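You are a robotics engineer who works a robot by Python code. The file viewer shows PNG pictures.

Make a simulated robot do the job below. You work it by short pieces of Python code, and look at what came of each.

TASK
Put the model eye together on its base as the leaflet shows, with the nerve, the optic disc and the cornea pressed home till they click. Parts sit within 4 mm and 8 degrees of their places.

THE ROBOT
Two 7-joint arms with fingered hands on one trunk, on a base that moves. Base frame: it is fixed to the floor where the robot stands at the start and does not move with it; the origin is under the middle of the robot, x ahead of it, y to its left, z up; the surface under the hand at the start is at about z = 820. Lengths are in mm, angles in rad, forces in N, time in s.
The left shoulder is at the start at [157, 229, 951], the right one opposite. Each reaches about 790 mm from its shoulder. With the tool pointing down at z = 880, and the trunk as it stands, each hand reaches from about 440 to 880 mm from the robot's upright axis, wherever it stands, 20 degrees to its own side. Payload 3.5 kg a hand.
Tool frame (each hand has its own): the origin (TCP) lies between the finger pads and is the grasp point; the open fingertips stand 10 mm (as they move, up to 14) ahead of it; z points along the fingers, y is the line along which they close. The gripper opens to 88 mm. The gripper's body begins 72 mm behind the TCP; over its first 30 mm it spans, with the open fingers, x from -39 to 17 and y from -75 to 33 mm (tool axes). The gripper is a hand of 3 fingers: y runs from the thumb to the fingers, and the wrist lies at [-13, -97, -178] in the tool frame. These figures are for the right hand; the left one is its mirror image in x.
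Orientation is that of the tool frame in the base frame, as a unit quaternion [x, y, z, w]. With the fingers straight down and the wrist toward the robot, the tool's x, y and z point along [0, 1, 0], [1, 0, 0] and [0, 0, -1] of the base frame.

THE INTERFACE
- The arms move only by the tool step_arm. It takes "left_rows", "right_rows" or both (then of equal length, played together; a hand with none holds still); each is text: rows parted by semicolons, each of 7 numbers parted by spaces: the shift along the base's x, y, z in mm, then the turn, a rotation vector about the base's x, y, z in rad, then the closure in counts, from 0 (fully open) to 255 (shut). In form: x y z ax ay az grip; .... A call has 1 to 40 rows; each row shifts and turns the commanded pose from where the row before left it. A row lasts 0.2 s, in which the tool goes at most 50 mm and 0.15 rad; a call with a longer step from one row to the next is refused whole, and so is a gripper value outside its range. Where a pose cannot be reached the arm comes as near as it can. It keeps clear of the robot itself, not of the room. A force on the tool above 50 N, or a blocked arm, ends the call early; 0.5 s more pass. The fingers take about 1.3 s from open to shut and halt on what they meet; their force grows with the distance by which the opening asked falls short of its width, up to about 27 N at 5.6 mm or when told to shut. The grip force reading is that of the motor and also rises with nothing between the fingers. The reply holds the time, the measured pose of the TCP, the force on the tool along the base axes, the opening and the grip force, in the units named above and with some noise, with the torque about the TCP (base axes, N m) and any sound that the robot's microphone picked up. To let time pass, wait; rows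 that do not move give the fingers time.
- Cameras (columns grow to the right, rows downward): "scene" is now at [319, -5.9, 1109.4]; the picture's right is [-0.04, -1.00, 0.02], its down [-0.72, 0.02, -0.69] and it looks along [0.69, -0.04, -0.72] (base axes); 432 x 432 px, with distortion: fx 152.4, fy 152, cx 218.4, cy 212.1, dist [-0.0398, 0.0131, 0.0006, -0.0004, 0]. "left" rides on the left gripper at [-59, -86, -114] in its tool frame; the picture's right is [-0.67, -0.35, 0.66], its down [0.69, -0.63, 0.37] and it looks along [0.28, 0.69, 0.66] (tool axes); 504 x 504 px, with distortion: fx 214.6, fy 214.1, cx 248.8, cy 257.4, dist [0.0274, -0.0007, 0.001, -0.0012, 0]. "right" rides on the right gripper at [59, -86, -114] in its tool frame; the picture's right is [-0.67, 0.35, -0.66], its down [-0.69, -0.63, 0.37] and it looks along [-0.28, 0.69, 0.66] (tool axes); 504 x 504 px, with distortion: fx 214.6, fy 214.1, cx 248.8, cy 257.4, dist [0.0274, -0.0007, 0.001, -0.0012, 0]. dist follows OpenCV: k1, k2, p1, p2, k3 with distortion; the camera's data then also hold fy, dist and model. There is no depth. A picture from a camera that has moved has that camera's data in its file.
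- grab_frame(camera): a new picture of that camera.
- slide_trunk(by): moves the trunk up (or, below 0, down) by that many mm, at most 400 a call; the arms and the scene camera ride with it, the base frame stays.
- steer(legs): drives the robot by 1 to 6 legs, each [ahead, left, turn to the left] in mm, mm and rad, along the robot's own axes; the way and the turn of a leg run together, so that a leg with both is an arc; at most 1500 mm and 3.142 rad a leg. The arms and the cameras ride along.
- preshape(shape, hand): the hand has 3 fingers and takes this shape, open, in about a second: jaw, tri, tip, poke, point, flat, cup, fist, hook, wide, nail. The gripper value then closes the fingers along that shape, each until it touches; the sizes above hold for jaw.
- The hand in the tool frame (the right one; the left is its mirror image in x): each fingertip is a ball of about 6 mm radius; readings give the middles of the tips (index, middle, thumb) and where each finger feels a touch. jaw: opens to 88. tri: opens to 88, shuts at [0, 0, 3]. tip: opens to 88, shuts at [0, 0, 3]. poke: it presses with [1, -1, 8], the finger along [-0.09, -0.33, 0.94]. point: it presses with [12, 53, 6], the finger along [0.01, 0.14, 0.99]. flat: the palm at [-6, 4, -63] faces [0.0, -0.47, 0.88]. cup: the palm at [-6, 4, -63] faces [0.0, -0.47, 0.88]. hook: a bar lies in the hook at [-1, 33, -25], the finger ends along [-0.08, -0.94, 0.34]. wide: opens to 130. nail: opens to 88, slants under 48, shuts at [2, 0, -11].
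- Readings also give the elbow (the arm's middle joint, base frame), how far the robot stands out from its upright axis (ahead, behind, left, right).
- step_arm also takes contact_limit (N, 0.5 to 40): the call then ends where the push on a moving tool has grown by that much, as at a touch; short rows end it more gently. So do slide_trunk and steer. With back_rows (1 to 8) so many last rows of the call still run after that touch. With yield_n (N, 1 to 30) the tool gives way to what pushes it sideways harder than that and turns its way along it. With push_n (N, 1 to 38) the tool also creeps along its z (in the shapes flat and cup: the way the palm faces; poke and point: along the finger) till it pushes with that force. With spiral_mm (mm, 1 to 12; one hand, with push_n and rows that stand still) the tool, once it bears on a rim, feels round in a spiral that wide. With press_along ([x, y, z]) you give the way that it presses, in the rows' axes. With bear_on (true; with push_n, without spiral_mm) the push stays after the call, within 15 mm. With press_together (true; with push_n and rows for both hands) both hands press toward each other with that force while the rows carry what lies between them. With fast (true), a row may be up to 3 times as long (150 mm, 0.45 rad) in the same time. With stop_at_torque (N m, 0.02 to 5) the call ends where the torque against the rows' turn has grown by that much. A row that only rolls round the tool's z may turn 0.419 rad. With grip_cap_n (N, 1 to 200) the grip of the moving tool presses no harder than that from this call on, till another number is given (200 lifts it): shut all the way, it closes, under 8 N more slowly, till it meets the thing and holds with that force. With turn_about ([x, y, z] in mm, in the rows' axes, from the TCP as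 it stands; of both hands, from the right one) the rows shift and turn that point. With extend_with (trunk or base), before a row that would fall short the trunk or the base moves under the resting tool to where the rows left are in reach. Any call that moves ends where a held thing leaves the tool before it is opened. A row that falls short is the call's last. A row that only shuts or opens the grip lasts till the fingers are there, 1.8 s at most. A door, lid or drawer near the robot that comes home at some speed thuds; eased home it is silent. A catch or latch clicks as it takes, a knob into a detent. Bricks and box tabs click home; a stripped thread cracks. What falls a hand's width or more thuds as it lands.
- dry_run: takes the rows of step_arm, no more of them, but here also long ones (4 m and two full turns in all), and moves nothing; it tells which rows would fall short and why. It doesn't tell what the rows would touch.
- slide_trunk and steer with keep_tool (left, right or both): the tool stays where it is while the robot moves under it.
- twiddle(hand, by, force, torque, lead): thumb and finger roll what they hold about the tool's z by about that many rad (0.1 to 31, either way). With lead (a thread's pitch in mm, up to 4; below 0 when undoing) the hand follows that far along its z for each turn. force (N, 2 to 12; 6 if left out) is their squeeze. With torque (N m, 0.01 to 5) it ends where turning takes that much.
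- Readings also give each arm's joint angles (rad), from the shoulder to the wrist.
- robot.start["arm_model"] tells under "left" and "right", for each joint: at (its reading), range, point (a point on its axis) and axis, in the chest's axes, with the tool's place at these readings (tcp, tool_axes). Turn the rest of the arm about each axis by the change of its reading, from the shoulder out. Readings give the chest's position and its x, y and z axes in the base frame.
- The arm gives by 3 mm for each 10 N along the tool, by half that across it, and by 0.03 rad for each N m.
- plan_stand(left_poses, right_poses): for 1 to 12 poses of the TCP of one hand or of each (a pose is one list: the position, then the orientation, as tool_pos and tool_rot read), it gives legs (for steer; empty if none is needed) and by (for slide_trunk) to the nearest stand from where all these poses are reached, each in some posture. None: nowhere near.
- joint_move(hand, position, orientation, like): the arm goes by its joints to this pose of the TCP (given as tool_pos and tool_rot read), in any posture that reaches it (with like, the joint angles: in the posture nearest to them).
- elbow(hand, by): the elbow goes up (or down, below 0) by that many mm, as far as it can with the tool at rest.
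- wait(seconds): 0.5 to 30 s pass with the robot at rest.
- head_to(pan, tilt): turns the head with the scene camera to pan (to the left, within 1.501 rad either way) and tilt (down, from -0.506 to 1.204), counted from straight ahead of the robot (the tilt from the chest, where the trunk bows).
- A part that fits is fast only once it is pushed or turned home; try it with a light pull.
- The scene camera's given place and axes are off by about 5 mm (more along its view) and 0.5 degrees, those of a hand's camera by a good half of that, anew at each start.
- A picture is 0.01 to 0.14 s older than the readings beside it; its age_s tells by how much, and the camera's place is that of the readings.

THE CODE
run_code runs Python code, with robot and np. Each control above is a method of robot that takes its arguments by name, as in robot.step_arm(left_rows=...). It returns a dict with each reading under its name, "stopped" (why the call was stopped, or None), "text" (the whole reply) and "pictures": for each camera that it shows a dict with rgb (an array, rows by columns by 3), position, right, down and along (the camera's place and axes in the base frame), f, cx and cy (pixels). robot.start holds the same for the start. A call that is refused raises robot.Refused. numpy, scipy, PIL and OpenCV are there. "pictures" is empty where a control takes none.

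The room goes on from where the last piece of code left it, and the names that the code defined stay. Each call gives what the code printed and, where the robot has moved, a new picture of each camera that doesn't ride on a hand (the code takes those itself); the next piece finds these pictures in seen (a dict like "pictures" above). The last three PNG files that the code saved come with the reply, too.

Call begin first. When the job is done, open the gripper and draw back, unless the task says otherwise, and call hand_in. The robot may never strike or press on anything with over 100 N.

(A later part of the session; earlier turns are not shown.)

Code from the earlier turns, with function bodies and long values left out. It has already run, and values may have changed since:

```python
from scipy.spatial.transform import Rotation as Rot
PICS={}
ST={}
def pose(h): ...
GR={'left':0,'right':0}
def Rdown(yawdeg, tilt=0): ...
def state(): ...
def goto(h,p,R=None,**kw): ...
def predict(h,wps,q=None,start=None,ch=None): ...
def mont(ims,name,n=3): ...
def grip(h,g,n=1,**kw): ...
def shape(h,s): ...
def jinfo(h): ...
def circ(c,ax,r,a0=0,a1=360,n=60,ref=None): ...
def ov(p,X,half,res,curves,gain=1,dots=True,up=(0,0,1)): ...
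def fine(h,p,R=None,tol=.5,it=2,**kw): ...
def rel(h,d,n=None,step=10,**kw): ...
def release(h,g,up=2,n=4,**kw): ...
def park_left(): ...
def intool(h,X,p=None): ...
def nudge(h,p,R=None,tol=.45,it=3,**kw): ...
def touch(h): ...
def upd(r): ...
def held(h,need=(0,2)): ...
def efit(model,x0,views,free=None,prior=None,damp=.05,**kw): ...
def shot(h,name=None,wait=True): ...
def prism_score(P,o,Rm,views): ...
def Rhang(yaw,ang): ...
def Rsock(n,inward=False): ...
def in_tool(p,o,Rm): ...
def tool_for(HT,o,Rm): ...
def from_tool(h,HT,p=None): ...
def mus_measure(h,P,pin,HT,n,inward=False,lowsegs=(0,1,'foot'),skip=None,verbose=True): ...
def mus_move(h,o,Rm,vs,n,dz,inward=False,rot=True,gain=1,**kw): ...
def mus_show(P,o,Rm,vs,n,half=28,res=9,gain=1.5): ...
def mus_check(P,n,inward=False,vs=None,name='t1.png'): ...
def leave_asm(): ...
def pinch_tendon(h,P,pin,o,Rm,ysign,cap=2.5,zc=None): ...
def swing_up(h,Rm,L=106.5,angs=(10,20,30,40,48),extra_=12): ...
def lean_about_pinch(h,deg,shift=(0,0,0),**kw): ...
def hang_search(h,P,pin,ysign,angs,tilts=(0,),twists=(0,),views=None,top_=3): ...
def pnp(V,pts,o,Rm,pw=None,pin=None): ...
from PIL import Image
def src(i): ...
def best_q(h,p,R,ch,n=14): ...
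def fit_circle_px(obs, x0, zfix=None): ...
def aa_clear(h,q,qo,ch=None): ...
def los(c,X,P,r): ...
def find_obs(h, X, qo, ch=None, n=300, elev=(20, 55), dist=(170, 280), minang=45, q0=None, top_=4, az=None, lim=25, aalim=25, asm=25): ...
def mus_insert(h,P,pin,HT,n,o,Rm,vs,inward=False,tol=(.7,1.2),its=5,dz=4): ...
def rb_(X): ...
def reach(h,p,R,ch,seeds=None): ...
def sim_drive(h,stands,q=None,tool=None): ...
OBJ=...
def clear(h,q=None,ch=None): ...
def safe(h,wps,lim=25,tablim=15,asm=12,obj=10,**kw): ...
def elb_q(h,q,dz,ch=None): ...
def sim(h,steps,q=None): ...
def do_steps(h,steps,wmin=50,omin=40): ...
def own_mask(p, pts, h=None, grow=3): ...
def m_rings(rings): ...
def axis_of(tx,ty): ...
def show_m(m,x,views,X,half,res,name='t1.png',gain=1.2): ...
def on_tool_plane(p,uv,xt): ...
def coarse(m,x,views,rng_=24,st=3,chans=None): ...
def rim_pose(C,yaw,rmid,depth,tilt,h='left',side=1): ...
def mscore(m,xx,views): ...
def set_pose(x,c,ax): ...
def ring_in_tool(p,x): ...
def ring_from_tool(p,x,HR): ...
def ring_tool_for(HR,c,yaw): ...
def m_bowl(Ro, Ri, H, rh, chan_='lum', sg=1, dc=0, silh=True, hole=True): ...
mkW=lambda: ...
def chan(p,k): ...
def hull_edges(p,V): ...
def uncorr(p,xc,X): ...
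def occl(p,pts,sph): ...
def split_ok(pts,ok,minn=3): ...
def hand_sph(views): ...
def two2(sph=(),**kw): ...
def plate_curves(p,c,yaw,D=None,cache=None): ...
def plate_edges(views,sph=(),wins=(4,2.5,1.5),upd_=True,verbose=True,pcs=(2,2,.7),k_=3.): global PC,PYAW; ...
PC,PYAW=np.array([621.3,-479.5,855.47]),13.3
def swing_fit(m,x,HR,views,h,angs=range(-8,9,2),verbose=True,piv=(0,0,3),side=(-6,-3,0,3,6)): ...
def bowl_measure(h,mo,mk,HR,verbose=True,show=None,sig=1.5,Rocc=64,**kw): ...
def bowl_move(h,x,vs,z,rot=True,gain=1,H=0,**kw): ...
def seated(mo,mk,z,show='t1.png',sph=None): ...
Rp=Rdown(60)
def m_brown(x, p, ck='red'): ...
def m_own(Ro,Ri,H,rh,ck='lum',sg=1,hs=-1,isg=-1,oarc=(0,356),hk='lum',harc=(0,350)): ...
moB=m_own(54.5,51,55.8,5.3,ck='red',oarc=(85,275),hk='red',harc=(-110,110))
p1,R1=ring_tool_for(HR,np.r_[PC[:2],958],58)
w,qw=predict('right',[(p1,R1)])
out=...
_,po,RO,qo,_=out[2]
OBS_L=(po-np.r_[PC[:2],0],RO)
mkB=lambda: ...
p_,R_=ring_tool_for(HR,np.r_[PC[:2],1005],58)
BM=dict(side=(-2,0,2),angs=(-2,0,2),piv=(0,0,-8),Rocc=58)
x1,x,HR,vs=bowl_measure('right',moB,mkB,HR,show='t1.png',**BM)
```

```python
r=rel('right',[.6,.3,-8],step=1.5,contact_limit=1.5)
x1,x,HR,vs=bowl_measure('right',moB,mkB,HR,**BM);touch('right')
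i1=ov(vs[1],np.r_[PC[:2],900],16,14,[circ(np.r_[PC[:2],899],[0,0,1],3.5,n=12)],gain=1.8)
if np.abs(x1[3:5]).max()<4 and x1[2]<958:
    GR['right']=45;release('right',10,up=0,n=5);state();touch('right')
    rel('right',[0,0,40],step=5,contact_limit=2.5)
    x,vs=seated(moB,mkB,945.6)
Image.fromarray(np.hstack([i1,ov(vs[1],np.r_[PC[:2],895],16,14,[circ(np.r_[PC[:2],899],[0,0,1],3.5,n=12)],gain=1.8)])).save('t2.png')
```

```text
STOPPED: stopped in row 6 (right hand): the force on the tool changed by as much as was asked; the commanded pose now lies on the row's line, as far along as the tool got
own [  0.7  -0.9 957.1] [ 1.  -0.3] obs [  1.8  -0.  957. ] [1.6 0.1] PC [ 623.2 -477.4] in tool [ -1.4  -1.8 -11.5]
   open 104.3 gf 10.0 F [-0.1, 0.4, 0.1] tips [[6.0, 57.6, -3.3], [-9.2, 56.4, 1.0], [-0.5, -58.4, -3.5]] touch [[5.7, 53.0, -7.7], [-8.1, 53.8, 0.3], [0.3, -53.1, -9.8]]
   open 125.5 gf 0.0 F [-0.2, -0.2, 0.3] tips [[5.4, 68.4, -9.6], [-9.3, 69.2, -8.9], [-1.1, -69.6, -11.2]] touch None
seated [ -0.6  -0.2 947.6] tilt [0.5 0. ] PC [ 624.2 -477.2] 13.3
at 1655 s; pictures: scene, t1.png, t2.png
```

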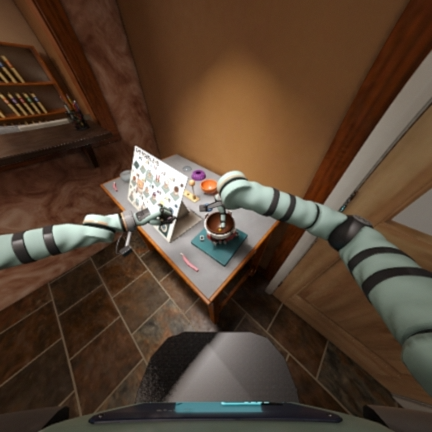

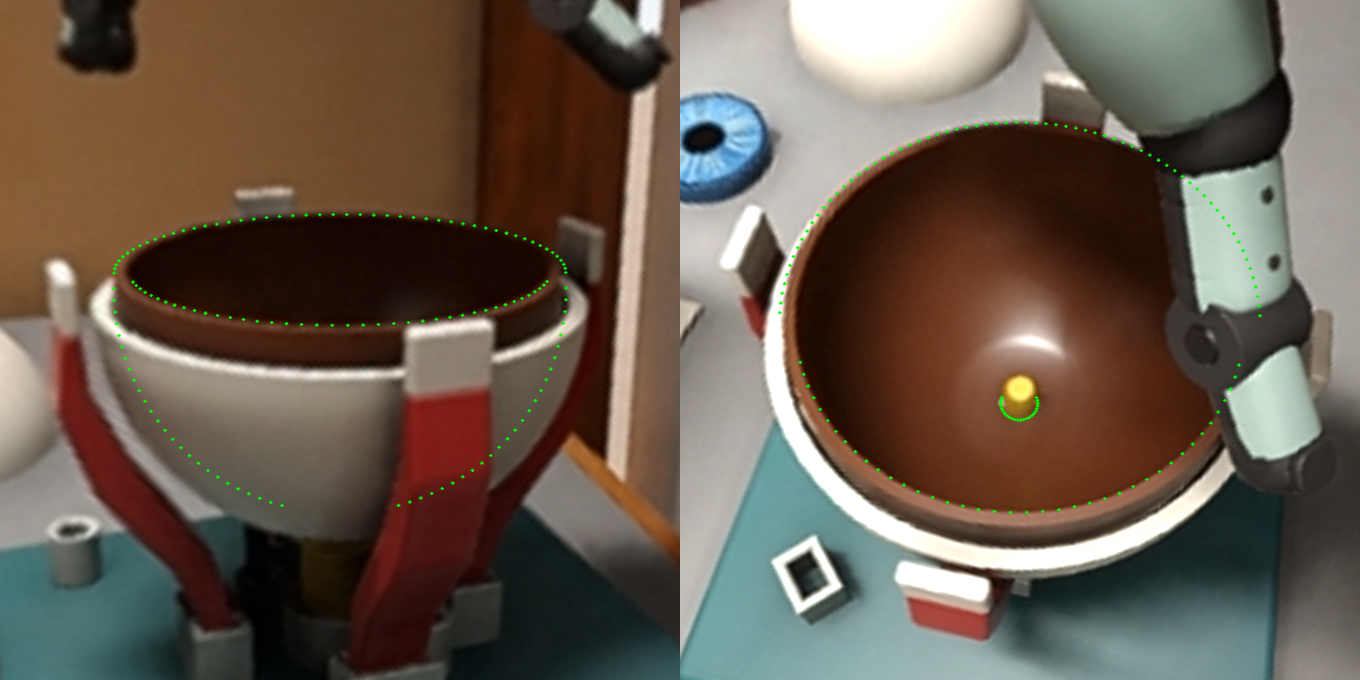

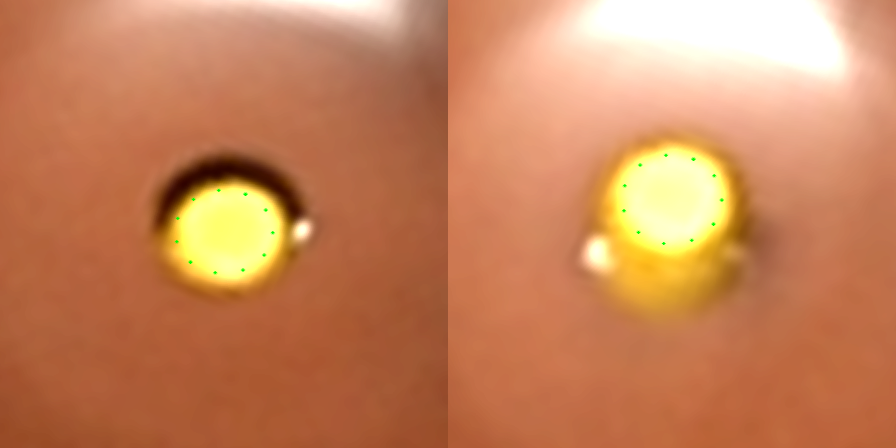

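```python
mr=m_rings([('lum',0,(-70,70))])
for p in vs: efit(mr,np.r_[PC[:2],939,0,0,60,0],[p],free=[2],wins=(3,1.5))
PICS['brs']=vs
safe('left',[(pose('left')[0]+[-40,-40,120],Rdown(5,25))]);park_left()
safe('right',[(pose('right')[0]+[0,0,50],pose('right')[1]),([789,-400,1050],Rdown(80,10))],asm=0);jinfo('right')
ez=ST['right_elbow'][2];print(ez)
steps=[('e',1078-ez),('b',285,-865,50,1100),('r',330,-935,55),('r',400,-930,67),('h',[810,-270,1030],Rdown(75,10)),('b',450,-920,75,1100),('h',[815,-215,1000],Rdown(78,10)),('b',490,-910,85,1100),('h',[810,-165,930],Rdown(80,0)),('h',[810,-165,858],Rdown(80,0))]
OSK={'orange'};q=sim('right',steps)
```

```text
fit [ 624.16 -477.21  941.57    0.      0.     60.      0.  ] n 37 med 0.19 sd [0.14]
fit [ 624.16 -477.21  936.06    0.      0.     60.      0.  ] n 38 med 0.27 sd [0.35]
right pos [790.5, -399.1, 1048.0] q [1.307, 0.576, -0.696, 1.168, 1.347, -1.262, 0.518] elb [748.4, -803.9, 1133.6] {'leaf': 178, 'wall': 111, 'tab': 246, 'counter': 827, 'asm': 113, 'obj': 172}
1133.6
e [ 285. -865.   50. 1185.] [ 790. -399. 1048.] {'leaf': 178, 'wall': 144, 'tab': 197, 'asm': 113, 'obj': 171} err 0 [ 1.18  0.28 -0.16  1.16  1.05 -1.57  0.37] elb [ 694. -769. 1076.]
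b [ 285. -865.   50. 1100.] [ 790. -399. 1048.] {'leaf': 178, 'wall': 131, 'tab': 141, 'asm': 114, 'obj': 169} err 0.0 [ 1.38  0.34 -0.09  1.28  1.19 -1.87  0.57] elb [ 721. -736. 1019.]
r [ 330. -935.   55. 1100.] [ 793. -427. 1048.] {'leaf': 183, 'wall': 106, 'tab': 141, 'asm': 115, 'obj': 169} err 0 [ 1.38  0.34 -0.09  1.28  1.19 -1.87  0.57] elb [ 753. -768. 1019.]
r [ 400. -930.   67. 1100.] [ 747. -337. 1048.] {'leaf': 129, 'wall': 100, 'tab': 141, 'asm': 111, 'obj': 137} err 0 [ 1.38  0.34 -0.09  1.28  1.19 -1.87  0.57] elb [ 779. -679. 1019.]
h [ 400. -930.   67. 1100.] [ 810. -270. 1030.] {'leaf': 112, 'wall': 108, 'tab': 161, 'asm': 118, 'obj': 129} err 0.001 [ 1.58  0.32 -0.17  0.77  0.8  -1.49  0.63] elb [ 761. -658. 1076.]
b [ 450. -920.   75. 1100.] [ 810. -270. 1030.] {'leaf': 112, 'wall': 79, 'tab': 138, 'asm': 108, 'obj': 137} err 0.0 [ 1.36  0.39 -0.08  1.22  0.85 -1.84  0.88] elb [ 807. -625. 1017.]
h [ 450. -920.   75. 1100.] [ 815. -215. 1000.] {'leaf': 112, 'wall': 85, 'tab': 154, 'asm': 108, 'obj': 107} err 0.0 [ 1.5   0.38 -0.17  0.79  0.77 -1.44  0.64] elb [ 792. -610. 1057.]
b [ 490. -910.   85. 1100.] [ 815. -215. 1000.] {'leaf': 117, 'wall': 72, 'tab': 118, 'asm': 101, 'obj': 107} err 0.0 [ 1.24  0.5  -0.04  1.25  0.83 -1.78  0.87] elb [ 832. -577.  997.]
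h [ 490. -910.   85. 1100.] [ 810. -165.  930.] {'leaf': 122, 'wall': 86, 'tab': 123, 'asm': 95, 'obj': 62} err 0.0 [ 1.51  0.44 -0.15  0.51  0.78 -1.38  0.57] elb [ 790. -547. 1066.]
h [ 490. -910.   85. 1100.] [ 810. -165.  858.] {'leaf': 144, 'wall': 112, 'tab': 51, 'asm': 72, 'obj': 36} err 0.001 [ 1.45  0.4  -0.2   0.4   0.73 -1.16  0.49] elb [ 783. -549. 1044.]
at 1661 s; pictures: scene
```

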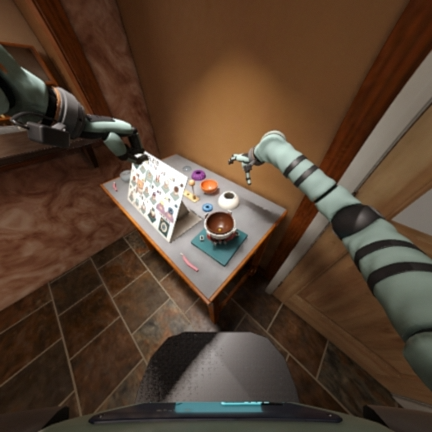

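```python
do_steps('right',[('e',1078-ez),('z',1100),('r',330,-935,55),('r',400,-930,67),('h',[810,-270,1030],Rdown(75,10)),('b',450,-920,75),('h',[815,-215,1000],Rdown(78,10)),('b',490,-910,85),('h',[812,-180,960],Rdown(80,3)),('b',520,-900,92)])
a=shot('right');Rp=Rdown(80);safe('right',[([810,-165,915],Rp)],step=12);jinfo('right');b=shot('right');PICS['or1'],PICS['or2']=a,b
res=[];ims=[]
mO=lambda x,p:m_brown(x,p,'org')
for p in (a,b):
    x0=np.array([810,-165,866,49,45.5,49,868,5.3]);x0=coarse(mO,x0,[p],rng_=15,st=1.5);x=efit(mO,x0,[p],free=[0,1,2,3,4,5,6],wins=(6,4,2,1.5),gmin=2.5,prior=lambda x:[(x[3]-x[4]-3.5)*2]);res.append(x)
    ims.append(ov(p,[810,-165,850],70,4.5,[c[0] for c in mO(x,p)],gain=1.1))
mont(ims,'t1.png',2)
```

```text
e [790.0, -399.3, 1047.8] [1.185, 0.312, -0.209, 1.159, 1.086, -1.543, 0.393] elb [701.4, -773.7, 1084.0] {'leaf': 178, 'wall': 141, 'tab': 202, 'counter': 826, 'asm': 113, 'obj': 172} other 193
z [789.7, -398.1, 1049.0] [1.388, 0.365, -0.126, 1.311, 1.232, -1.88, 0.616] elb [730.7, -737.2, 1021.1] {'leaf': 179, 'wall': 126, 'tab': 142, 'counter': 827, 'asm': 115, 'obj': 174} other 141
base [327.2, -936.5, 0.959] stopped None out [756.0, 261.0, 555.0, 324.0]
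r [790.2, -424.0, 1048.5] [1.386, 0.365, -0.126, 1.311, 1.23, -1.88, 0.614] elb [762.4, -767.8, 1023.2] {'leaf': 185, 'wall': 102, 'tab': 143, 'counter': 849, 'asm': 117, 'obj': 174} other 172
base [401.3, -925.9, 1.171] stopped None out [756.0, 253.0, 556.0, 324.0]
r [749.2, -332.8, 1049.4] [1.386, 0.365, -0.126, 1.311, 1.23, -1.88, 0.614] elb [791.1, -675.8, 1019.3] {'leaf': 130, 'wall': 92, 'tab': 143, 'counter': 748, 'asm': 116, 'obj': 140} other 173
h [807.0, -269.0, 1028.8] [1.543, 0.344, -0.215, 0.873, 0.853, -1.552, 0.702] elb [774.7, -659.5, 1063.5] {'leaf': 110, 'wall': 109, 'tab': 187, 'counter': 719, 'asm': 124, 'obj': 138} other 174
base [452.9, -919.9, 1.31] stopped None out [797.0, 262.0, 556.0, 341.0]
b [808.9, -270.3, 1028.5] [1.351, 0.408, -0.119, 1.26, 0.881, -1.859, 0.918] elb [817.8, -626.8, 1014.1] {'leaf': 110, 'wall': 72, 'tab': 136, 'counter': 719, 'asm': 111, 'obj': 137} other 183
h [814.7, -214.6, 1000.7] [1.487, 0.391, -0.192, 0.843, 0.796, -1.478, 0.679] elb [799.5, -613.5, 1054.1] {'leaf': 115, 'wall': 92, 'tab': 174, 'counter': 672, 'asm': 112, 'obj': 111} other 184
base [486.4, -909.5, 1.486] stopped None out [797.0, 253.0, 555.0, 382.0]
b [817.0, -214.2, 1000.7] [1.237, 0.51, -0.045, 1.286, 0.845, -1.812, 0.888] elb [838.5, -578.7, 992.2] {'leaf': 116, 'wall': 70, 'tab': 116, 'counter': 674, 'asm': 103, 'obj': 110} other 221
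h [812.6, -181.4, 959.5] [1.375, 0.48, -0.101, 0.892, 0.824, -1.621, 0.728] elb [815.5, -561.4, 1027.8] {'leaf': 122, 'wall': 92, 'tab': 150, 'counter': 644, 'asm': 95, 'obj': 80} other 221
base [526.7, -901.2, 1.602] stopped None out [788.0, 254.0, 555.0, 394.0]
b [811.8, -182.2, 960.3] [1.196, 0.539, 0.014, 1.206, 0.876, -1.866, 0.892] elb [838.9, -534.7, 983.3] {'leaf': 124, 'wall': 74, 'tab': 109, 'counter': 648, 'asm': 97, 'obj': 79} other 229
right pos [810.0, -163.2, 916.0] q [1.222, 0.52, -0.038, 1.012, 0.813, -1.691, 0.808] elb [832.5, -530.8, 992.1] {'leaf': 133, 'wall': 81, 'tab': 111, 'counter': 635, 'asm': 88, 'obj': 51}
fit [ 800.21 -172.17  871.03   49.85   46.48   50.39  871.53    5.3 ] n 129 med 0.1 sd [0.11 0.13 0.42 0.22 0.12 0.46 1.81]
fit [ 800.07 -171.49  870.83   49.8    46.49   50.07  869.6     5.3 ] n 125 med 0.12 sd [0.11 0.11 0.47 0.32 0.12 0.24 1.06]
at 1689 s; pictures: scene, t1.png
```

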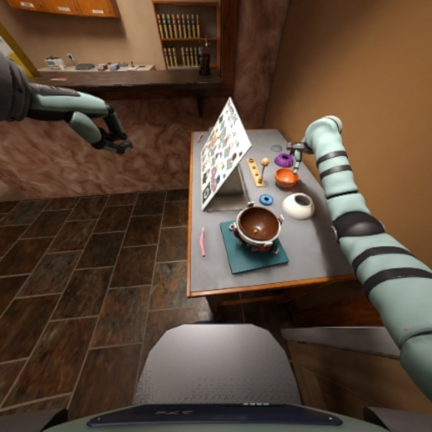

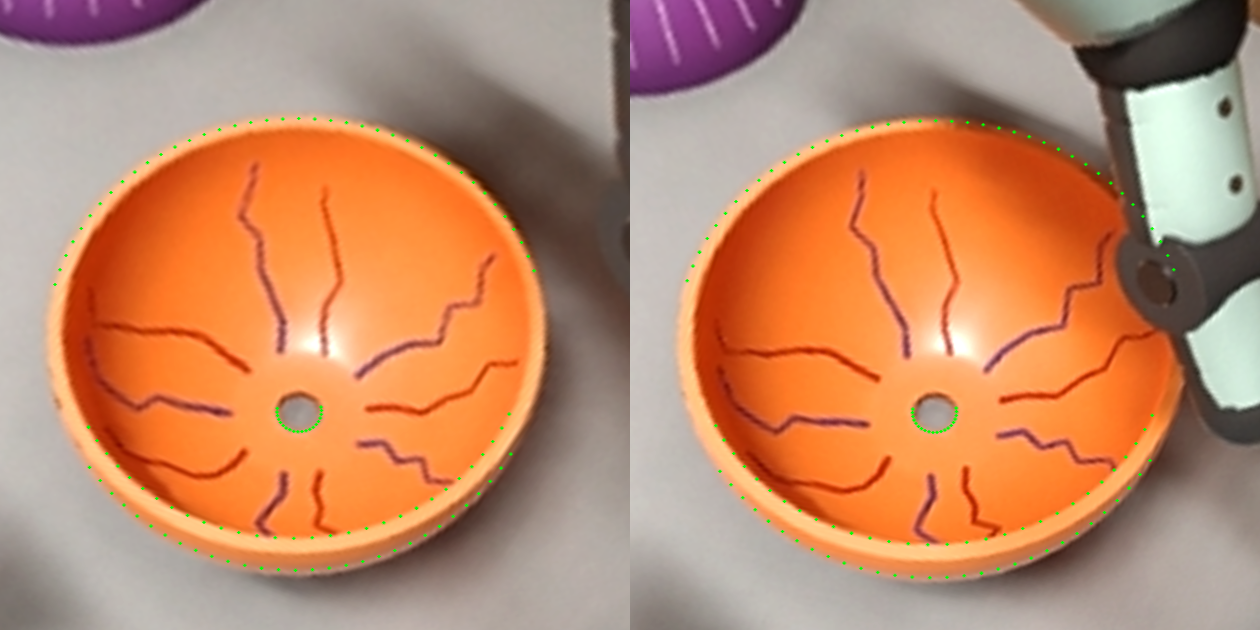

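```python
xO=res[1].copy();grip('right',32,n=3);Rp=Rdown(80,1.5)*Rot.from_euler('y',-7,degrees=True);off=np.array([-1,0,0.])
fine('right',np.r_[xO[:2],888]-Rp.apply(off),Rp,step=8);b=shot('right');xO=efit(mO,xO,[b],free=[0,1],wins=(4,2,1.5),gmin=2.5);C=xO[:3].copy();print(intool('right',C),ST['right_fingertips'])
nudge('right',np.r_[C[:2],880]-Rp.apply(off),Rp,it=3,contact_limit=2)
r=goto('right',np.r_[C[:2],866]-Rp.apply(off),Rp,step=2,contact_limit=2);state();touch('right');print(intool('right',C));jinfo('right')
grip('right',255,n=4,grip_cap_n=10);state();touch('right')
moO=m_own(49.8,46.5,47.1,5.3,ck='org',oarc=(85,275),hk='org',harc=(-110,110),isg=0)
b=shot('right');x=efit(moO,np.r_[C,0,0],[b],wins=(5,3,1.5),gmin=2.5);show_m(moO,x,[b],C,85,4,gain=1.1)
pp,RR=pose('right');print('tips z',[(pp+RR.apply(t))[2].round(1) for t in ST['right_fingertips']])
```

```text
fit [ 801.19 -171.66  870.83   49.8    46.49   50.07  869.6     5.3 ] n 114 med 0.23 sd [0.07 0.07]
[-0.907 -0.295 17.311] [[4.9, 61.2, -5.7], [-8.2, 63.2, -4.2], [0.4, -62.9, -6.5]]
   open 113.5 gf 0.2 F [-0.4, 0.4, 1.0] tips [[4.9, 61.2, -5.7], [-8.2, 63.2, -4.2], [0.4, -62.9, -6.5]] touch None
[-0.617  0.775 -3.661]
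right pos [800.9, -172.3, 867.1] q [1.124, 0.485, -0.129, 1.084, 0.686, -1.63, 0.833] elb [830.8, -544.2, 960.0] {'leaf': 124, 'wall': 80, 'tab': 63, 'counter': 647, 'asm': 72, 'obj': 27}
   open 93.6 gf 9.6 F [0.4, -0.9, 2.6] tips [[4.6, 53.3, 1.1], [-9.6, 52.4, 3.0], [1.4, -54.2, -1.6]] touch [[4.4, 49.4, -2.4], [-9.0, 48.1, 1.9], [1.2, -49.9, -1.6]]
fit [ 799.11 -172.89  869.08    0.38    0.13] n 110 med 0.15 sd [0.1  0.1  0.15 0.13 0.11]
tips z [np.float64(869.0), np.float64(867.5), np.float64(868.1)]
at 1704 s; pictures: scene, t1.png
```

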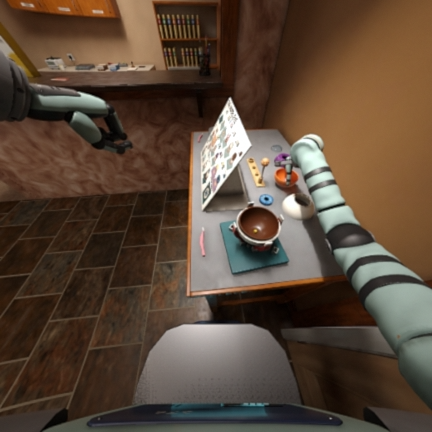

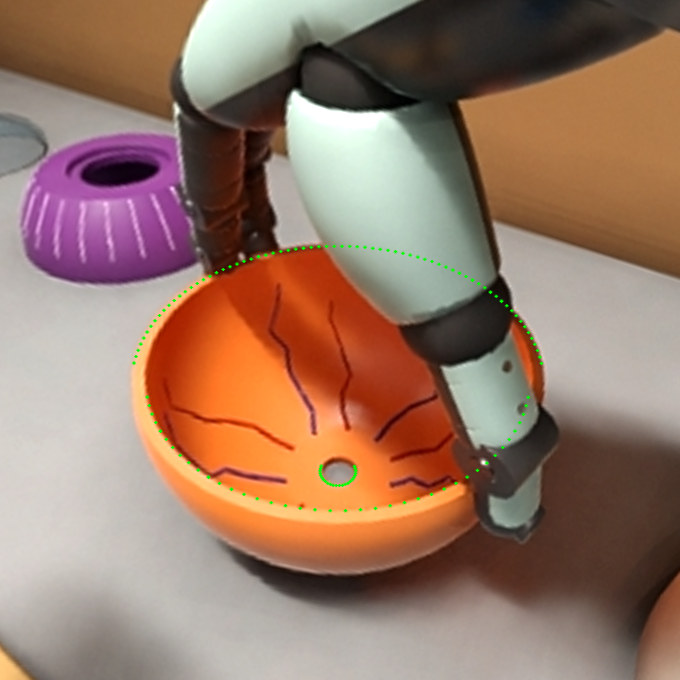

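```python
GR['right']=65;release('right',35,up=0,n=3);goto('right',np.r_[C[:2],862.5]-Rp.apply(off),Rp,step=2,contact_limit=2);state()
grip('right',255,n=4,grip_cap_n=9);state();touch('right')
b=shot('right');x=efit(moO,x,[b],wins=(5,3,1.5),gmin=2.5);HR=ring_in_tool(b,x);print(HR)
rel('right',[0,0,15],step=2.5);touch('right')
def tipdepth(h,HR): return [round(float((np.array(t)-HR[0])@-HR[1]),1) for t in ST[h+'_fingertips']]
for i in range(2):
    b=shot('right');x,HR=swing_fit(moO,np.zeros(5),HR,[b],'right',angs=(-3,0,3),side=(-3,0,3),piv=(0,0,-3));print(tipdepth('right',HR));upd(robot.wait(seconds=6));touch('right')
show_m(moO,x,[b],x[:3],85,4,gain=1.1)
```

```text
open 92.2 gf 9.4 F [-0.6, -1.0, 4.3] tips [[5.5, 56.2, 0.7], [-9.4, 51.5, 2.8], [-0.4, -53.9, -1.1]] touch [[5.1, 49.7, -7.6], [-9.7, 48.3, 0.9], [0.0, -50.3, -7.5]]
fit [ 798.11 -172.87  871.31    0.22    0.51] n 107 med 0.15 sd [0.1  0.12 0.15 0.14 0.12]
(array([ 2.487, -1.633, -8.917]), array([-0.12 ,  0.039, -0.992]))
   open 95.0 gf 9.1 F [-0.5, 0.4, -0.6] tips [[5.1, 54.4, -0.7], [-9.4, 51.5, 2.8], [-0.2, -54.8, -0.4]] touch [[5.5, 49.2, -7.2], [-8.7, 46.8, 1.3], [-0.5, -50.0, -6.7]]
score 27.9 x [ 798.5 -173.9  882.8   -7.     1.8] in tool [ 2.6 -2.1 -7. ] axis about x 2.1 about y 0.4
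[4.7, 8.0, 8.5]
   open 94.6 gf 9.0 F [-0.4, -1.1, -1.0] tips [[4.7, 53.4, -0.1], [-9.0, 51.8, 2.6], [-1.4, -53.9, -0.4]] touch [[4.3, 49.7, -0.7], [-7.6, 48.7, 0.3], [-1.7, -49.5, -7.7]]
score 8.7 x [ 798.7 -175.   883.5   -6.     2. ] in tool [ 2.1 -3.2 -7.7] axis about x 2.5 about y -0.6
[5.2, 7.8, 9.4]
   open 91.9 gf 9.2 F [-0.4, 0.9, -0.3] tips [[5.2, 52.7, 1.0], [-9.0, 51.2, 4.6], [0.7, -54.8, -1.7]] touch [[5.0, 48.9, 0.0], [-9.2, 47.9, 1.0], [0.6, -50.2, -5.9]]
at 1725 s; pictures: scene, t1.png
```

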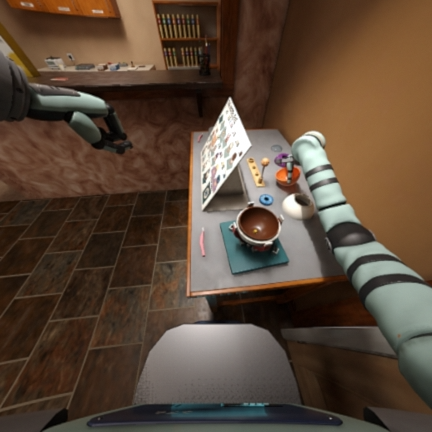

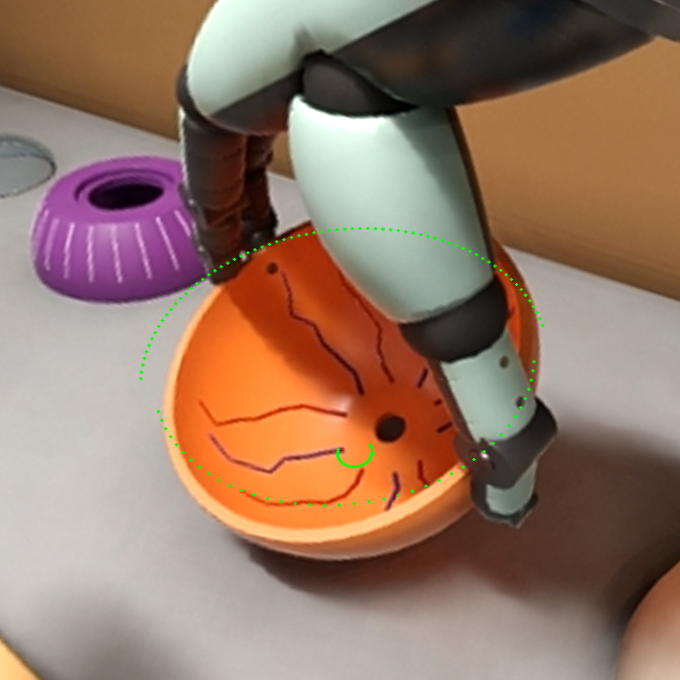

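```python
r=rel('right',[0,0,-15],step=1.5,contact_limit=1.5);state();touch('right');print(pose('right')[0])
GR['right']=75;release('right',25,up=0,n=6);upd(robot.wait(seconds=2));touch('right')
Rp=Rdown(80);goto('right',np.r_[C[:2],905],Rp,step=4,contact_limit=2.5);upd(robot.wait(seconds=2))
b=shot('right');xO=coarse(mO,xO,[b],rng_=15,st=1.5);xO=efit(mO,xO,[b],free=[0,1],wins=(4,2,1.5),gmin=2.5);show_m(mO,xO,[b],xO[:3],85,4,gain=1.1)
```

```text
STOPPED: stopped in row 8 (right hand): the force on the tool changed by as much as was asked; the commanded pose now lies on the row's line, as far along as the tool got
   open 94.2 gf 8.7 F [0.0, -0.5, -0.3] tips [[6.0, 53.4, 0.1], [-9.0, 51.2, 4.6], [-2.0, -54.0, -1.1]] touch [[4.9, 48.6, 0.1], [-9.2, 48.4, 1.5], [-0.7, -50.7, -6.0]]
[ 802.6 -171.5  870. ]
   open 120.1 gf 0.0 F [-0.2, 0.1, 0.2] tips [[4.7, 63.3, -7.5], [-8.8, 64.7, -5.9], [-0.5, -65.6, -8.3]] touch None
fit [ 817.58 -177.47  870.83   49.8    46.49   50.07  869.6     5.3 ] n 111 med 0.18 sd [0.07 0.07]
at 1736 s; pictures: scene, t1.png
```

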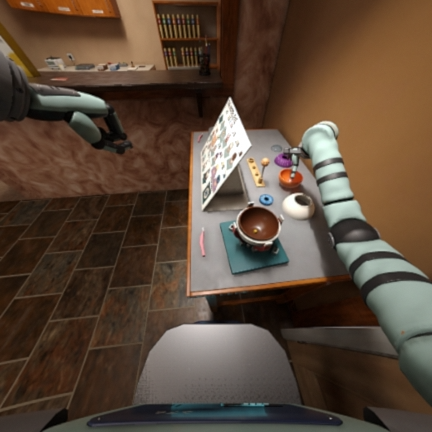

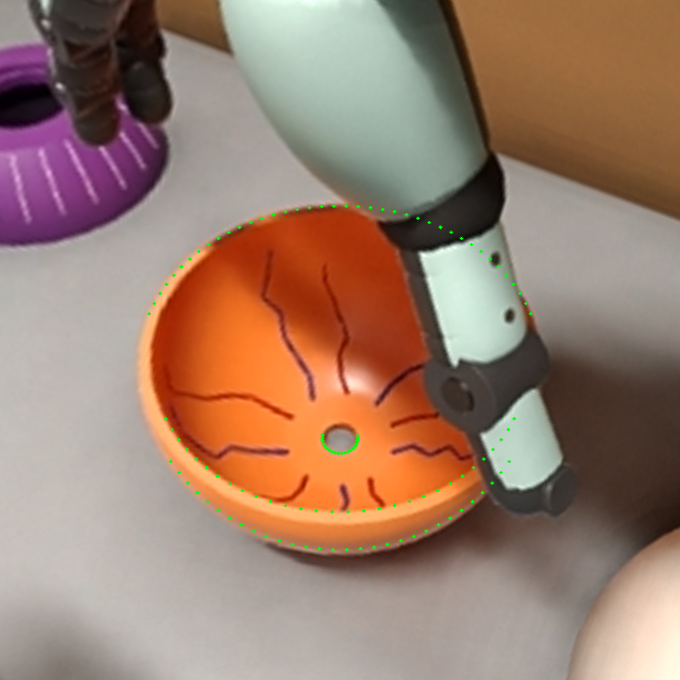

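```python
grip('right',32,n=2);C=xO[:3].copy()
fine('right',np.r_[C[:2],885]-Rp.apply(off),Rp,step=8);b=shot('right');xO=efit(mO,xO,[b],free=[0,1],wins=(4,2,1.5),gmin=2.5);C=xO[:3].copy()
nudge('right',np.r_[C[:2],880]-Rp.apply(off),Rp,it=2,contact_limit=2)
r=goto('right',np.r_[C[:2],866]-Rp.apply(off),Rp,step=2,contact_limit=2);grip('right',45,n=2);r=goto('right',np.r_[C[:2],857]-Rp.apply(off),Rp,step=2,contact_limit=2);touch('right')
grip('right',255,n=4,grip_cap_n=7);state();touch('right')
b=shot('right');x=efit(moO,np.r_[C,0,0],[b],wins=(5,3,1.5),gmin=2.5);HR=ring_in_tool(b,x);print(HR)
rel('right',[0,0,10],step=2.5);touch('right')
for i in range(3):
    b=shot('right');x,HR=swing_fit(moO,np.zeros(5),HR,[b],'right',angs=(-3,0,3),side=(-12,-8,-4,0,4,8,12),piv=(0,0,-8));print(tipdepth('right',HR))
    if i<2: upd(robot.wait(seconds=6));touch('right')
show_m(moO,x,[b],x[:3],85,4,gain=1.1)
```

```text
fit [ 817.85 -175.57  870.83   49.8    46.49   50.07  869.6     5.3 ] n 117 med 0.26 sd [0.07 0.09]
   open 107.0 gf 0.0 F [-0.1, 0.5, -0.7] tips [[4.3, 59.8, -3.4], [-9.0, 59.9, -2.8], [0.1, -58.9, -4.4]] touch None
   open 97.0 gf 7.1 F [-1.0, -0.7, 1.1] tips [[5.4, 54.4, -2.5], [-10.3, 49.8, 3.4], [1.0, -54.5, -0.8]] touch [[5.6, 50.1, -13.6], [-9.3, 46.2, 3.2], [-0.3, -50.5, -10.1]]
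fit [ 817.4  -176.48  870.39    0.2    -0.09] n 112 med 0.15 sd [0.08 0.1  0.14 0.15 0.12]
(array([ -1.467,  -0.258, -11.691]), array([-0.004, -0.003, -1.   ]))
   open 96.5 gf 7.1 F [0.2, -0.8, -0.7] tips [[5.0, 55.4, -1.0], [-8.8, 50.2, 2.7], [0.8, -55.8, -0.6]] touch [[4.7, 49.0, -13.9], [-9.3, 46.7, 2.5], [0.2, -49.9, -9.1]]
score 27.7 x [ 817.2 -175.3  880.8   -0.4   -0.3] in tool [ -1.7  -0.5 -11.8] axis about x -0.4 about y 0.3
[11.1, 14.9, 10.8]
   open 96.2 gf 7.2 F [0.3, 0.0, -0.5] tips [[4.8, 53.4, -1.4], [-8.7, 48.4, 4.5], [0.8, -55.8, -0.6]] touch [[5.1, 48.6, -13.2], [-9.0, 46.1, 3.1], [1.1, -50.6, -10.2]]
score 27.9 x [ 816.8 -175.6  880.6   -1.    -0.1] in tool [ -1.4  -1.  -11.7] axis about x -0.4 about y 1.0
[10.5, 16.6, 10.6]
   open 96.5 gf 7.7 F [-0.5, 0.6, -1.2] tips [[4.8, 53.4, -1.4], [-8.7, 48.4, 4.5], [0.1, -55.8, -1.8]] touch [[4.7, 47.9, -12.9], [-9.2, 45.7, 2.8], [-0.2, -50.0, -10.0]]
score 27.9 x [ 817.  -175.7  880.7   -0.9   -0. ] in tool [ -1.6  -0.9 -11.8] axis about x -0.3 about y 0.9
[10.5, 16.6, 9.7]
at 1766 s; pictures: scene, t1.png
```

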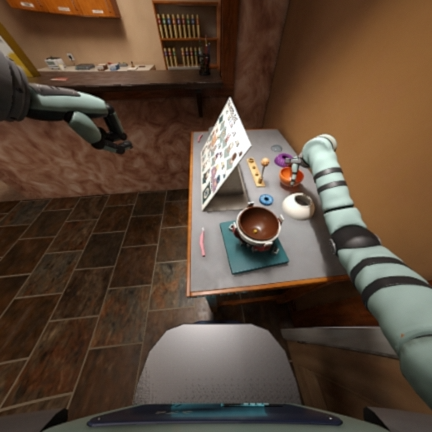

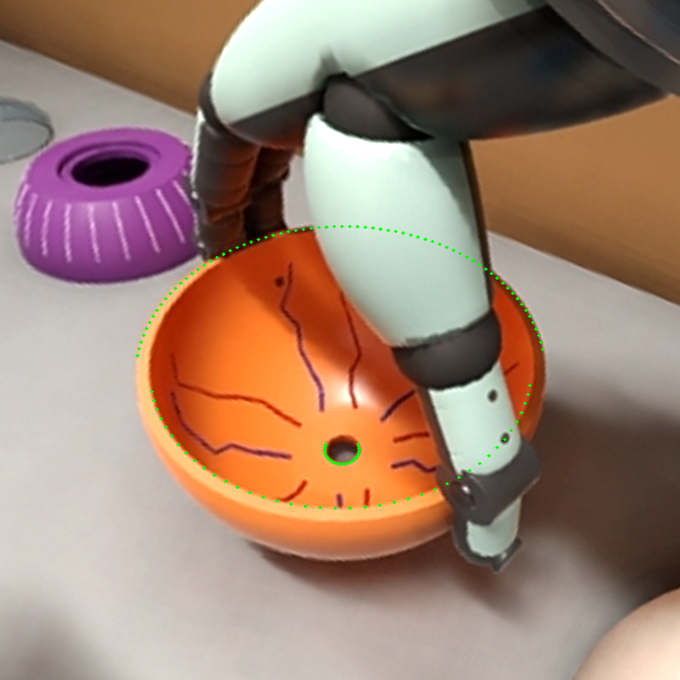

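```python
del OBJ['orange'];OSK=set()
safe('right',[([815,-180,955],Rp)],step=12);held('right')
do_steps('right',[('h',[815,-225,985],Rp),('b',490,-910,85),('h',[812,-280,1000],Rdown(76)),('b',450,-920,75),('h',[810,-330,1005],Rdown(72)),('b',400,-930,67),('h',[810,-450,1000],Rdown(68)),('b',330,-915,55),('b',285,-865,50)]);held('right')
b=shot('right');x,HR=swing_fit(moO,np.zeros(5),HR,[b],'right',angs=(-3,0,3),side=(-12,-8,-4,0,4,8,12),piv=(0,0,-8));print(tipdepth('right',HR));show_m(moO,x,[b],x[:3],85,4,gain=1.1)
```

```text
open 96.1 gf 6.6 F [0.2, -0.2, -0.5] tips [[4.1, 54.5, -1.8], [-8.7, 48.4, 4.5], [0.1, -55.8, -1.8]] touch [[4.2, 48.0, -12.3], [-9.8, 46.5, 2.8], [-0.4, -50.5, -9.9]]
h [814.4, -225.1, 985.6] [1.164, 0.492, 0.14, 1.401, 0.997, -2.204, 1.014] elb [834.4, -539.8, 976.3] {'leaf': 122, 'wall': 79, 'tab': 97, 'counter': 680, 'asm': 90, 'obj': 104} other 230
base [485.9, -911.0, 1.489] stopped None out [776.0, 243.0, 555.0, 361.0]
b [813.0, -224.4, 984.3] [1.299, 0.466, 0.04, 1.148, 0.923, -1.967, 0.846] elb [819.4, -565.2, 1007.5] {'leaf': 121, 'wall': 89, 'tab': 129, 'counter': 680, 'asm': 92, 'obj': 104} other 224
h [813.8, -280.1, 1001.6] [1.194, 0.407, 0.152, 1.475, 1.033, -2.347, 1.087] elb [813.8, -579.1, 971.6] {'leaf': 118, 'wall': 90, 'tab': 95, 'counter': 731, 'asm': 80, 'obj': 119} other 224
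base [445.2, -921.1, 1.311] stopped None out [778.0, 254.0, 555.0, 319.0]
b [812.8, -278.7, 1000.8] [1.382, 0.347, -0.012, 1.127, 0.915, -1.995, 0.873] elb [799.6, -619.5, 1019.2] {'leaf': 115, 'wall': 91, 'tab': 140, 'counter': 730, 'asm': 100, 'obj': 118} other 184
h [810.7, -330.8, 1005.3] [1.264, 0.288, 0.082, 1.436, 0.991, -2.332, 1.091] elb [790.9, -628.9, 980.1] {'leaf': 123, 'wall': 95, 'tab': 102, 'counter': 778, 'asm': 86, 'obj': 121} other 184
base [404.5, -931.9, 1.165] stopped None out [776.0, 247.0, 556.0, 304.0]
b [811.0, -330.2, 1005.3] [1.424, 0.279, -0.03, 1.098, 0.906, -1.99, 0.867] elb [772.0, -666.8, 1024.3] {'leaf': 122, 'wall': 112, 'tab': 147, 'counter': 778, 'asm': 106, 'obj': 121} other 172
h [811.2, -448.5, 999.4] [1.138, 0.23, 0.098, 1.751, 1.285, -2.709, 1.351] elb [773.0, -711.8, 941.8] {'leaf': 191, 'wall': 104, 'tab': 64, 'counter': 890, 'asm': 99, 'obj': 119} other 171
base [330.2, -912.9, 0.959] stopped None out [720.0, 265.0, 556.0, 308.0]
b [811.4, -449.3, 999.3] [1.274, 0.265, -0.026, 1.438, 1.119, -2.25, 0.976] elb [740.9, -751.1, 981.8] {'leaf': 190, 'wall': 120, 'tab': 102, 'counter': 890, 'asm': 98, 'obj': 117} other 156
base [285.3, -864.3, 0.868] stopped None out [721.0, 265.0, 556.0, 311.0]
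b [812.1, -451.3, 999.3] [1.269, 0.293, -0.003, 1.428, 1.178, -2.231, 0.876] elb [713.9, -742.0, 980.6] {'leaf': 192, 'wall': 132, 'tab': 103, 'counter': 892, 'asm': 100, 'obj': 118} other 140
   open 98.4 gf 6.9 F [0.1, -1.0, -0.3] tips [[4.7, 53.8, -0.8], [-9.6, 48.7, 2.4], [0.7, -54.4, -1.6]] touch [[3.8, 48.6, -9.0], [-8.6, 46.3, 1.9], [1.4, -49.6, -8.8]]
score 24.6 x [ 812.2 -452.8 1011.3   -1.9    1. ] in tool [ -0.7  -1.4 -12.1] axis about x 0.1 about y 2.1
[11.0, 14.7, 10.5]
at 1795 s; pictures: scene, t1.png
```

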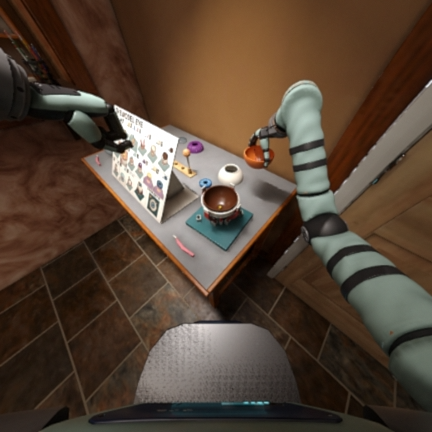

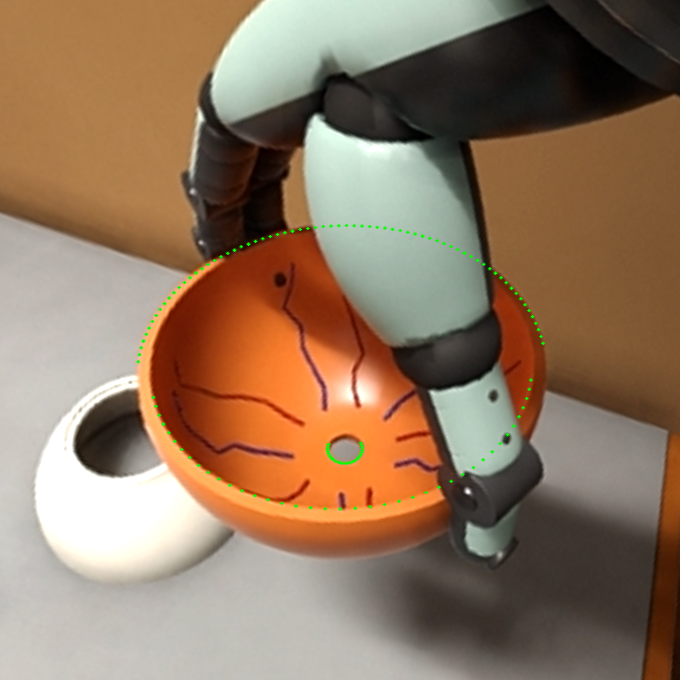

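```python
do_steps('right',[('z',1185)]);upd(robot.elbow(hand='right',by=25));jinfo('right')
Rp=Rdown(60);p_,R_=ring_tool_for(HR,[835,-490,885],60)
safe('right',[(p_+[0,0,60],R_),(p_,R_)],step=15);r=rel('right',[0,0,-17],step=1.5,contact_limit=1.5);touch('right');print(pose('right')[0])
GR['right']=70;release('right',32,up=0,n=4);upd(robot.wait(seconds=1));touch('right')
goto('right',np.r_[pose('right')[0][:2],888],Rp,step=4,contact_limit=2.5)
po,RO=OBS_L[0]+np.r_[PC[:2],0],OBS_L[1];safe('left',[(po+[-30,-30,110],RO),(po,RO)]);jinfo('left')
b=shot('right');xO[:2]=[835,-490];xO=coarse(mO,xO,[b],rng_=9,st=1.5);xO=efit(mO,xO,[b],free=[0,1],wins=(4,2,1.5),gmin=2.5);show_m(mO,xO,[b],xO[:3],85,4,gain=1.1)
```

```text
z [812.3, -451.8, 998.1] [1.066, 0.272, -0.119, 1.251, 0.969, -1.798, 0.627] elb [693.6, -787.7, 1047.2] {'leaf': 190, 'wall': 136, 'tab': 169, 'counter': 891, 'asm': 98, 'obj': 116} other 193
right pos [812.5, -452.0, 998.2] q [1.096, 0.421, -0.342, 1.25, 1.114, -1.686, 0.719] elb [721.2, -810.7, 1070.3] {'leaf': 191, 'wall': 124, 'tab': 191, 'counter': 892, 'asm': 99, 'obj': 118}
STOPPED: stopped in row 12 (right hand): the force on the tool changed by as much as was asked; the commanded pose now lies on the row's line, as far along as the tool got
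   open 97.4 gf 6.7 F [0.0, -0.2, 0.2] tips [[4.7, 53.8, -0.8], [-8.7, 48.7, 3.1], [-0.6, -54.6, -2.4]] touch [[3.7, 48.1, -8.9], [-8.8, 45.6, 0.8], [-0.3, -49.9, -8.7]]
[ 833.7 -487.9  859.4]
   open 113.5 gf 0.0 F [0.9, 0.2, -0.4] tips [[5.0, 62.5, -6.0], [-8.6, 63.0, -3.8], [-0.4, -63.1, -6.2]] touch None
left pos [474.9, -400.6, 1003.1] q [0.485, 1.178, -0.567, 2.049, 1.953, -0.3, -0.709] elb [1.1, -424.3, 1079.3] {'leaf': 72, 'wall': 474, 'tab': 171, 'counter': 713, 'asm': 93, 'obj': 278}
fit [ 835.36 -488.73  870.83   49.8    46.49   50.07  869.6     5.3 ] n 109 med 0.31 sd [0.07 0.08]
at 1813 s; pictures: scene, t1.png
```

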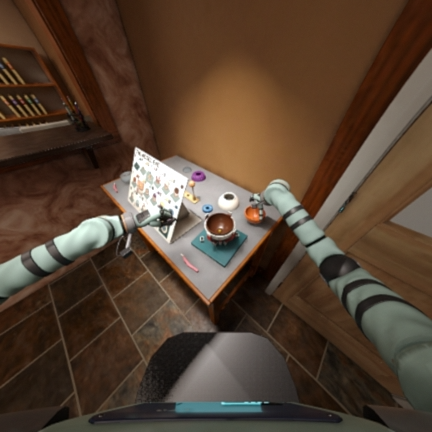

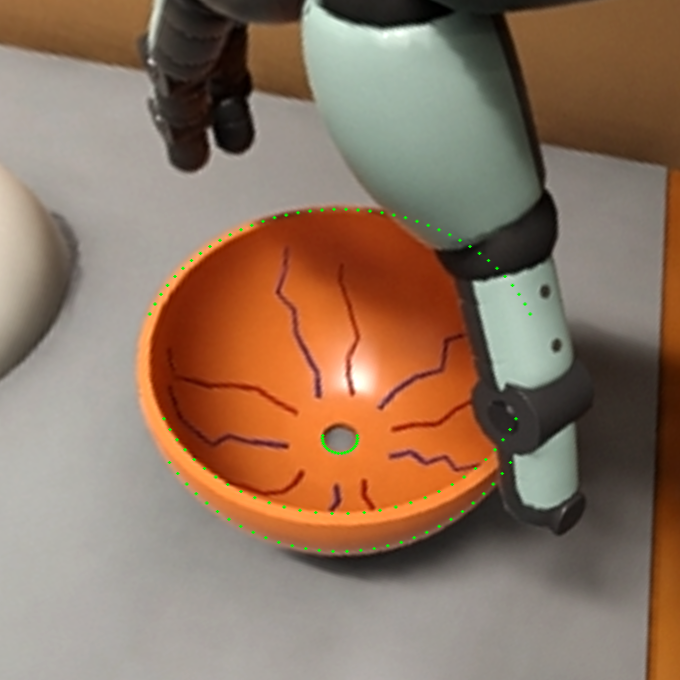

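```python
C=xO[:3].copy()
nudge('right',np.r_[C[:2],878]-Rp.apply(off),Rp,it=2,contact_limit=2);grip('right',42,n=2)
nudge('right',np.r_[C[:2],866]-Rp.apply(off),Rp,it=2,contact_limit=2);print(pose('right')[0])
grip('right',255,n=4,grip_cap_n=4);state();touch('right')
b=shot('right');x=efit(moO,np.r_[C,0,0],[b],wins=(5,3,1.5),gmin=2.5);HR=ring_in_tool(b,x);print(HR,tipdepth('right',HR))
rel('right',[0,0,8],step=2.5);touch('right')
for i in range(3):
    b=shot('right');x,HR=swing_fit(moO,np.zeros(5),HR,[b],'right',angs=(-3,0,3),side=(-12,-8,-4,0,4,8,12),piv=(0,0,-3));print(tipdepth('right',HR))
    if i<2: upd(robot.wait(seconds=3));touch('right')
show_m(moO,x,[b],x[:3],85,4,gain=1.1)
```

```text
[ 834.6 -488.7  868. ]
   open 92.1 gf 4.3 F [1.3, -0.1, 1.9] tips [[5.1, 53.0, -0.3], [-8.7, 51.8, 2.7], [0.4, -55.9, -1.5]] touch [[5.8, 48.1, -2.7], [-9.1, 47.9, 1.0], [0.1, -51.3, -2.3]]
fit [ 835.32 -489.83  872.38    0.27   -0.01] n 110 med 0.19 sd [0.1  0.09 0.17 0.14 0.14]
(array([-0.913, -0.746, -3.886]), array([-0.001,  0.007, -1.   ])) [3.2, 6.2, 2.8]
   open 91.8 gf 4.3 F [0.8, 0.4, -0.1] tips [[4.9, 52.9, 1.3], [-8.7, 51.8, 2.7], [0.4, -55.9, -1.5]] touch [[6.0, 47.6, -1.3], [-9.8, 47.7, 0.3], [-0.2, -50.7, -2.4]]
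score 24.8 x [ 835.1 -487.6  876.9   -0.9    4.5] in tool [ 1.5  0.3 -2. ] axis about x 3.7 about y 3.2
[-0.3, 1.9, 4.1]
   open 92.1 gf 4.1 F [0.2, -0.2, -0.3] tips [[4.9, 52.9, 1.3], [-8.7, 51.8, 2.7], [-0.1, -55.4, -0.7]] touch [[6.3, 48.1, -0.3], [-8.9, 46.7, 1.9], [0.2, -50.8, -2.3]]
score 27.5 x [ 834.  -489.5  876.7   -3.1    2. ] in tool [ 1.5 -1.8 -1.9] axis about x 0.4 about y 3.8
[2.6, 4.9, 1.7]
   open 94.4 gf 4.0 F [0.3, 0.6, -0.3] tips [[4.9, 52.9, 1.3], [-9.1, 52.6, 1.9], [-0.1, -55.4, -0.7]] touch [[5.8, 48.6, -0.4], [-8.9, 48.2, 1.0], [0.4, -50.8, -1.5]]
score 27.5 x [ 834.3 -489.1  876.9   -4.5    2.8] in tool [ 1.5 -1.3 -2.1] axis about x 0.3 about y 5.4
[2.8, 4.7, 1.9]
at 1831 s; pictures: scene, t1.png
```

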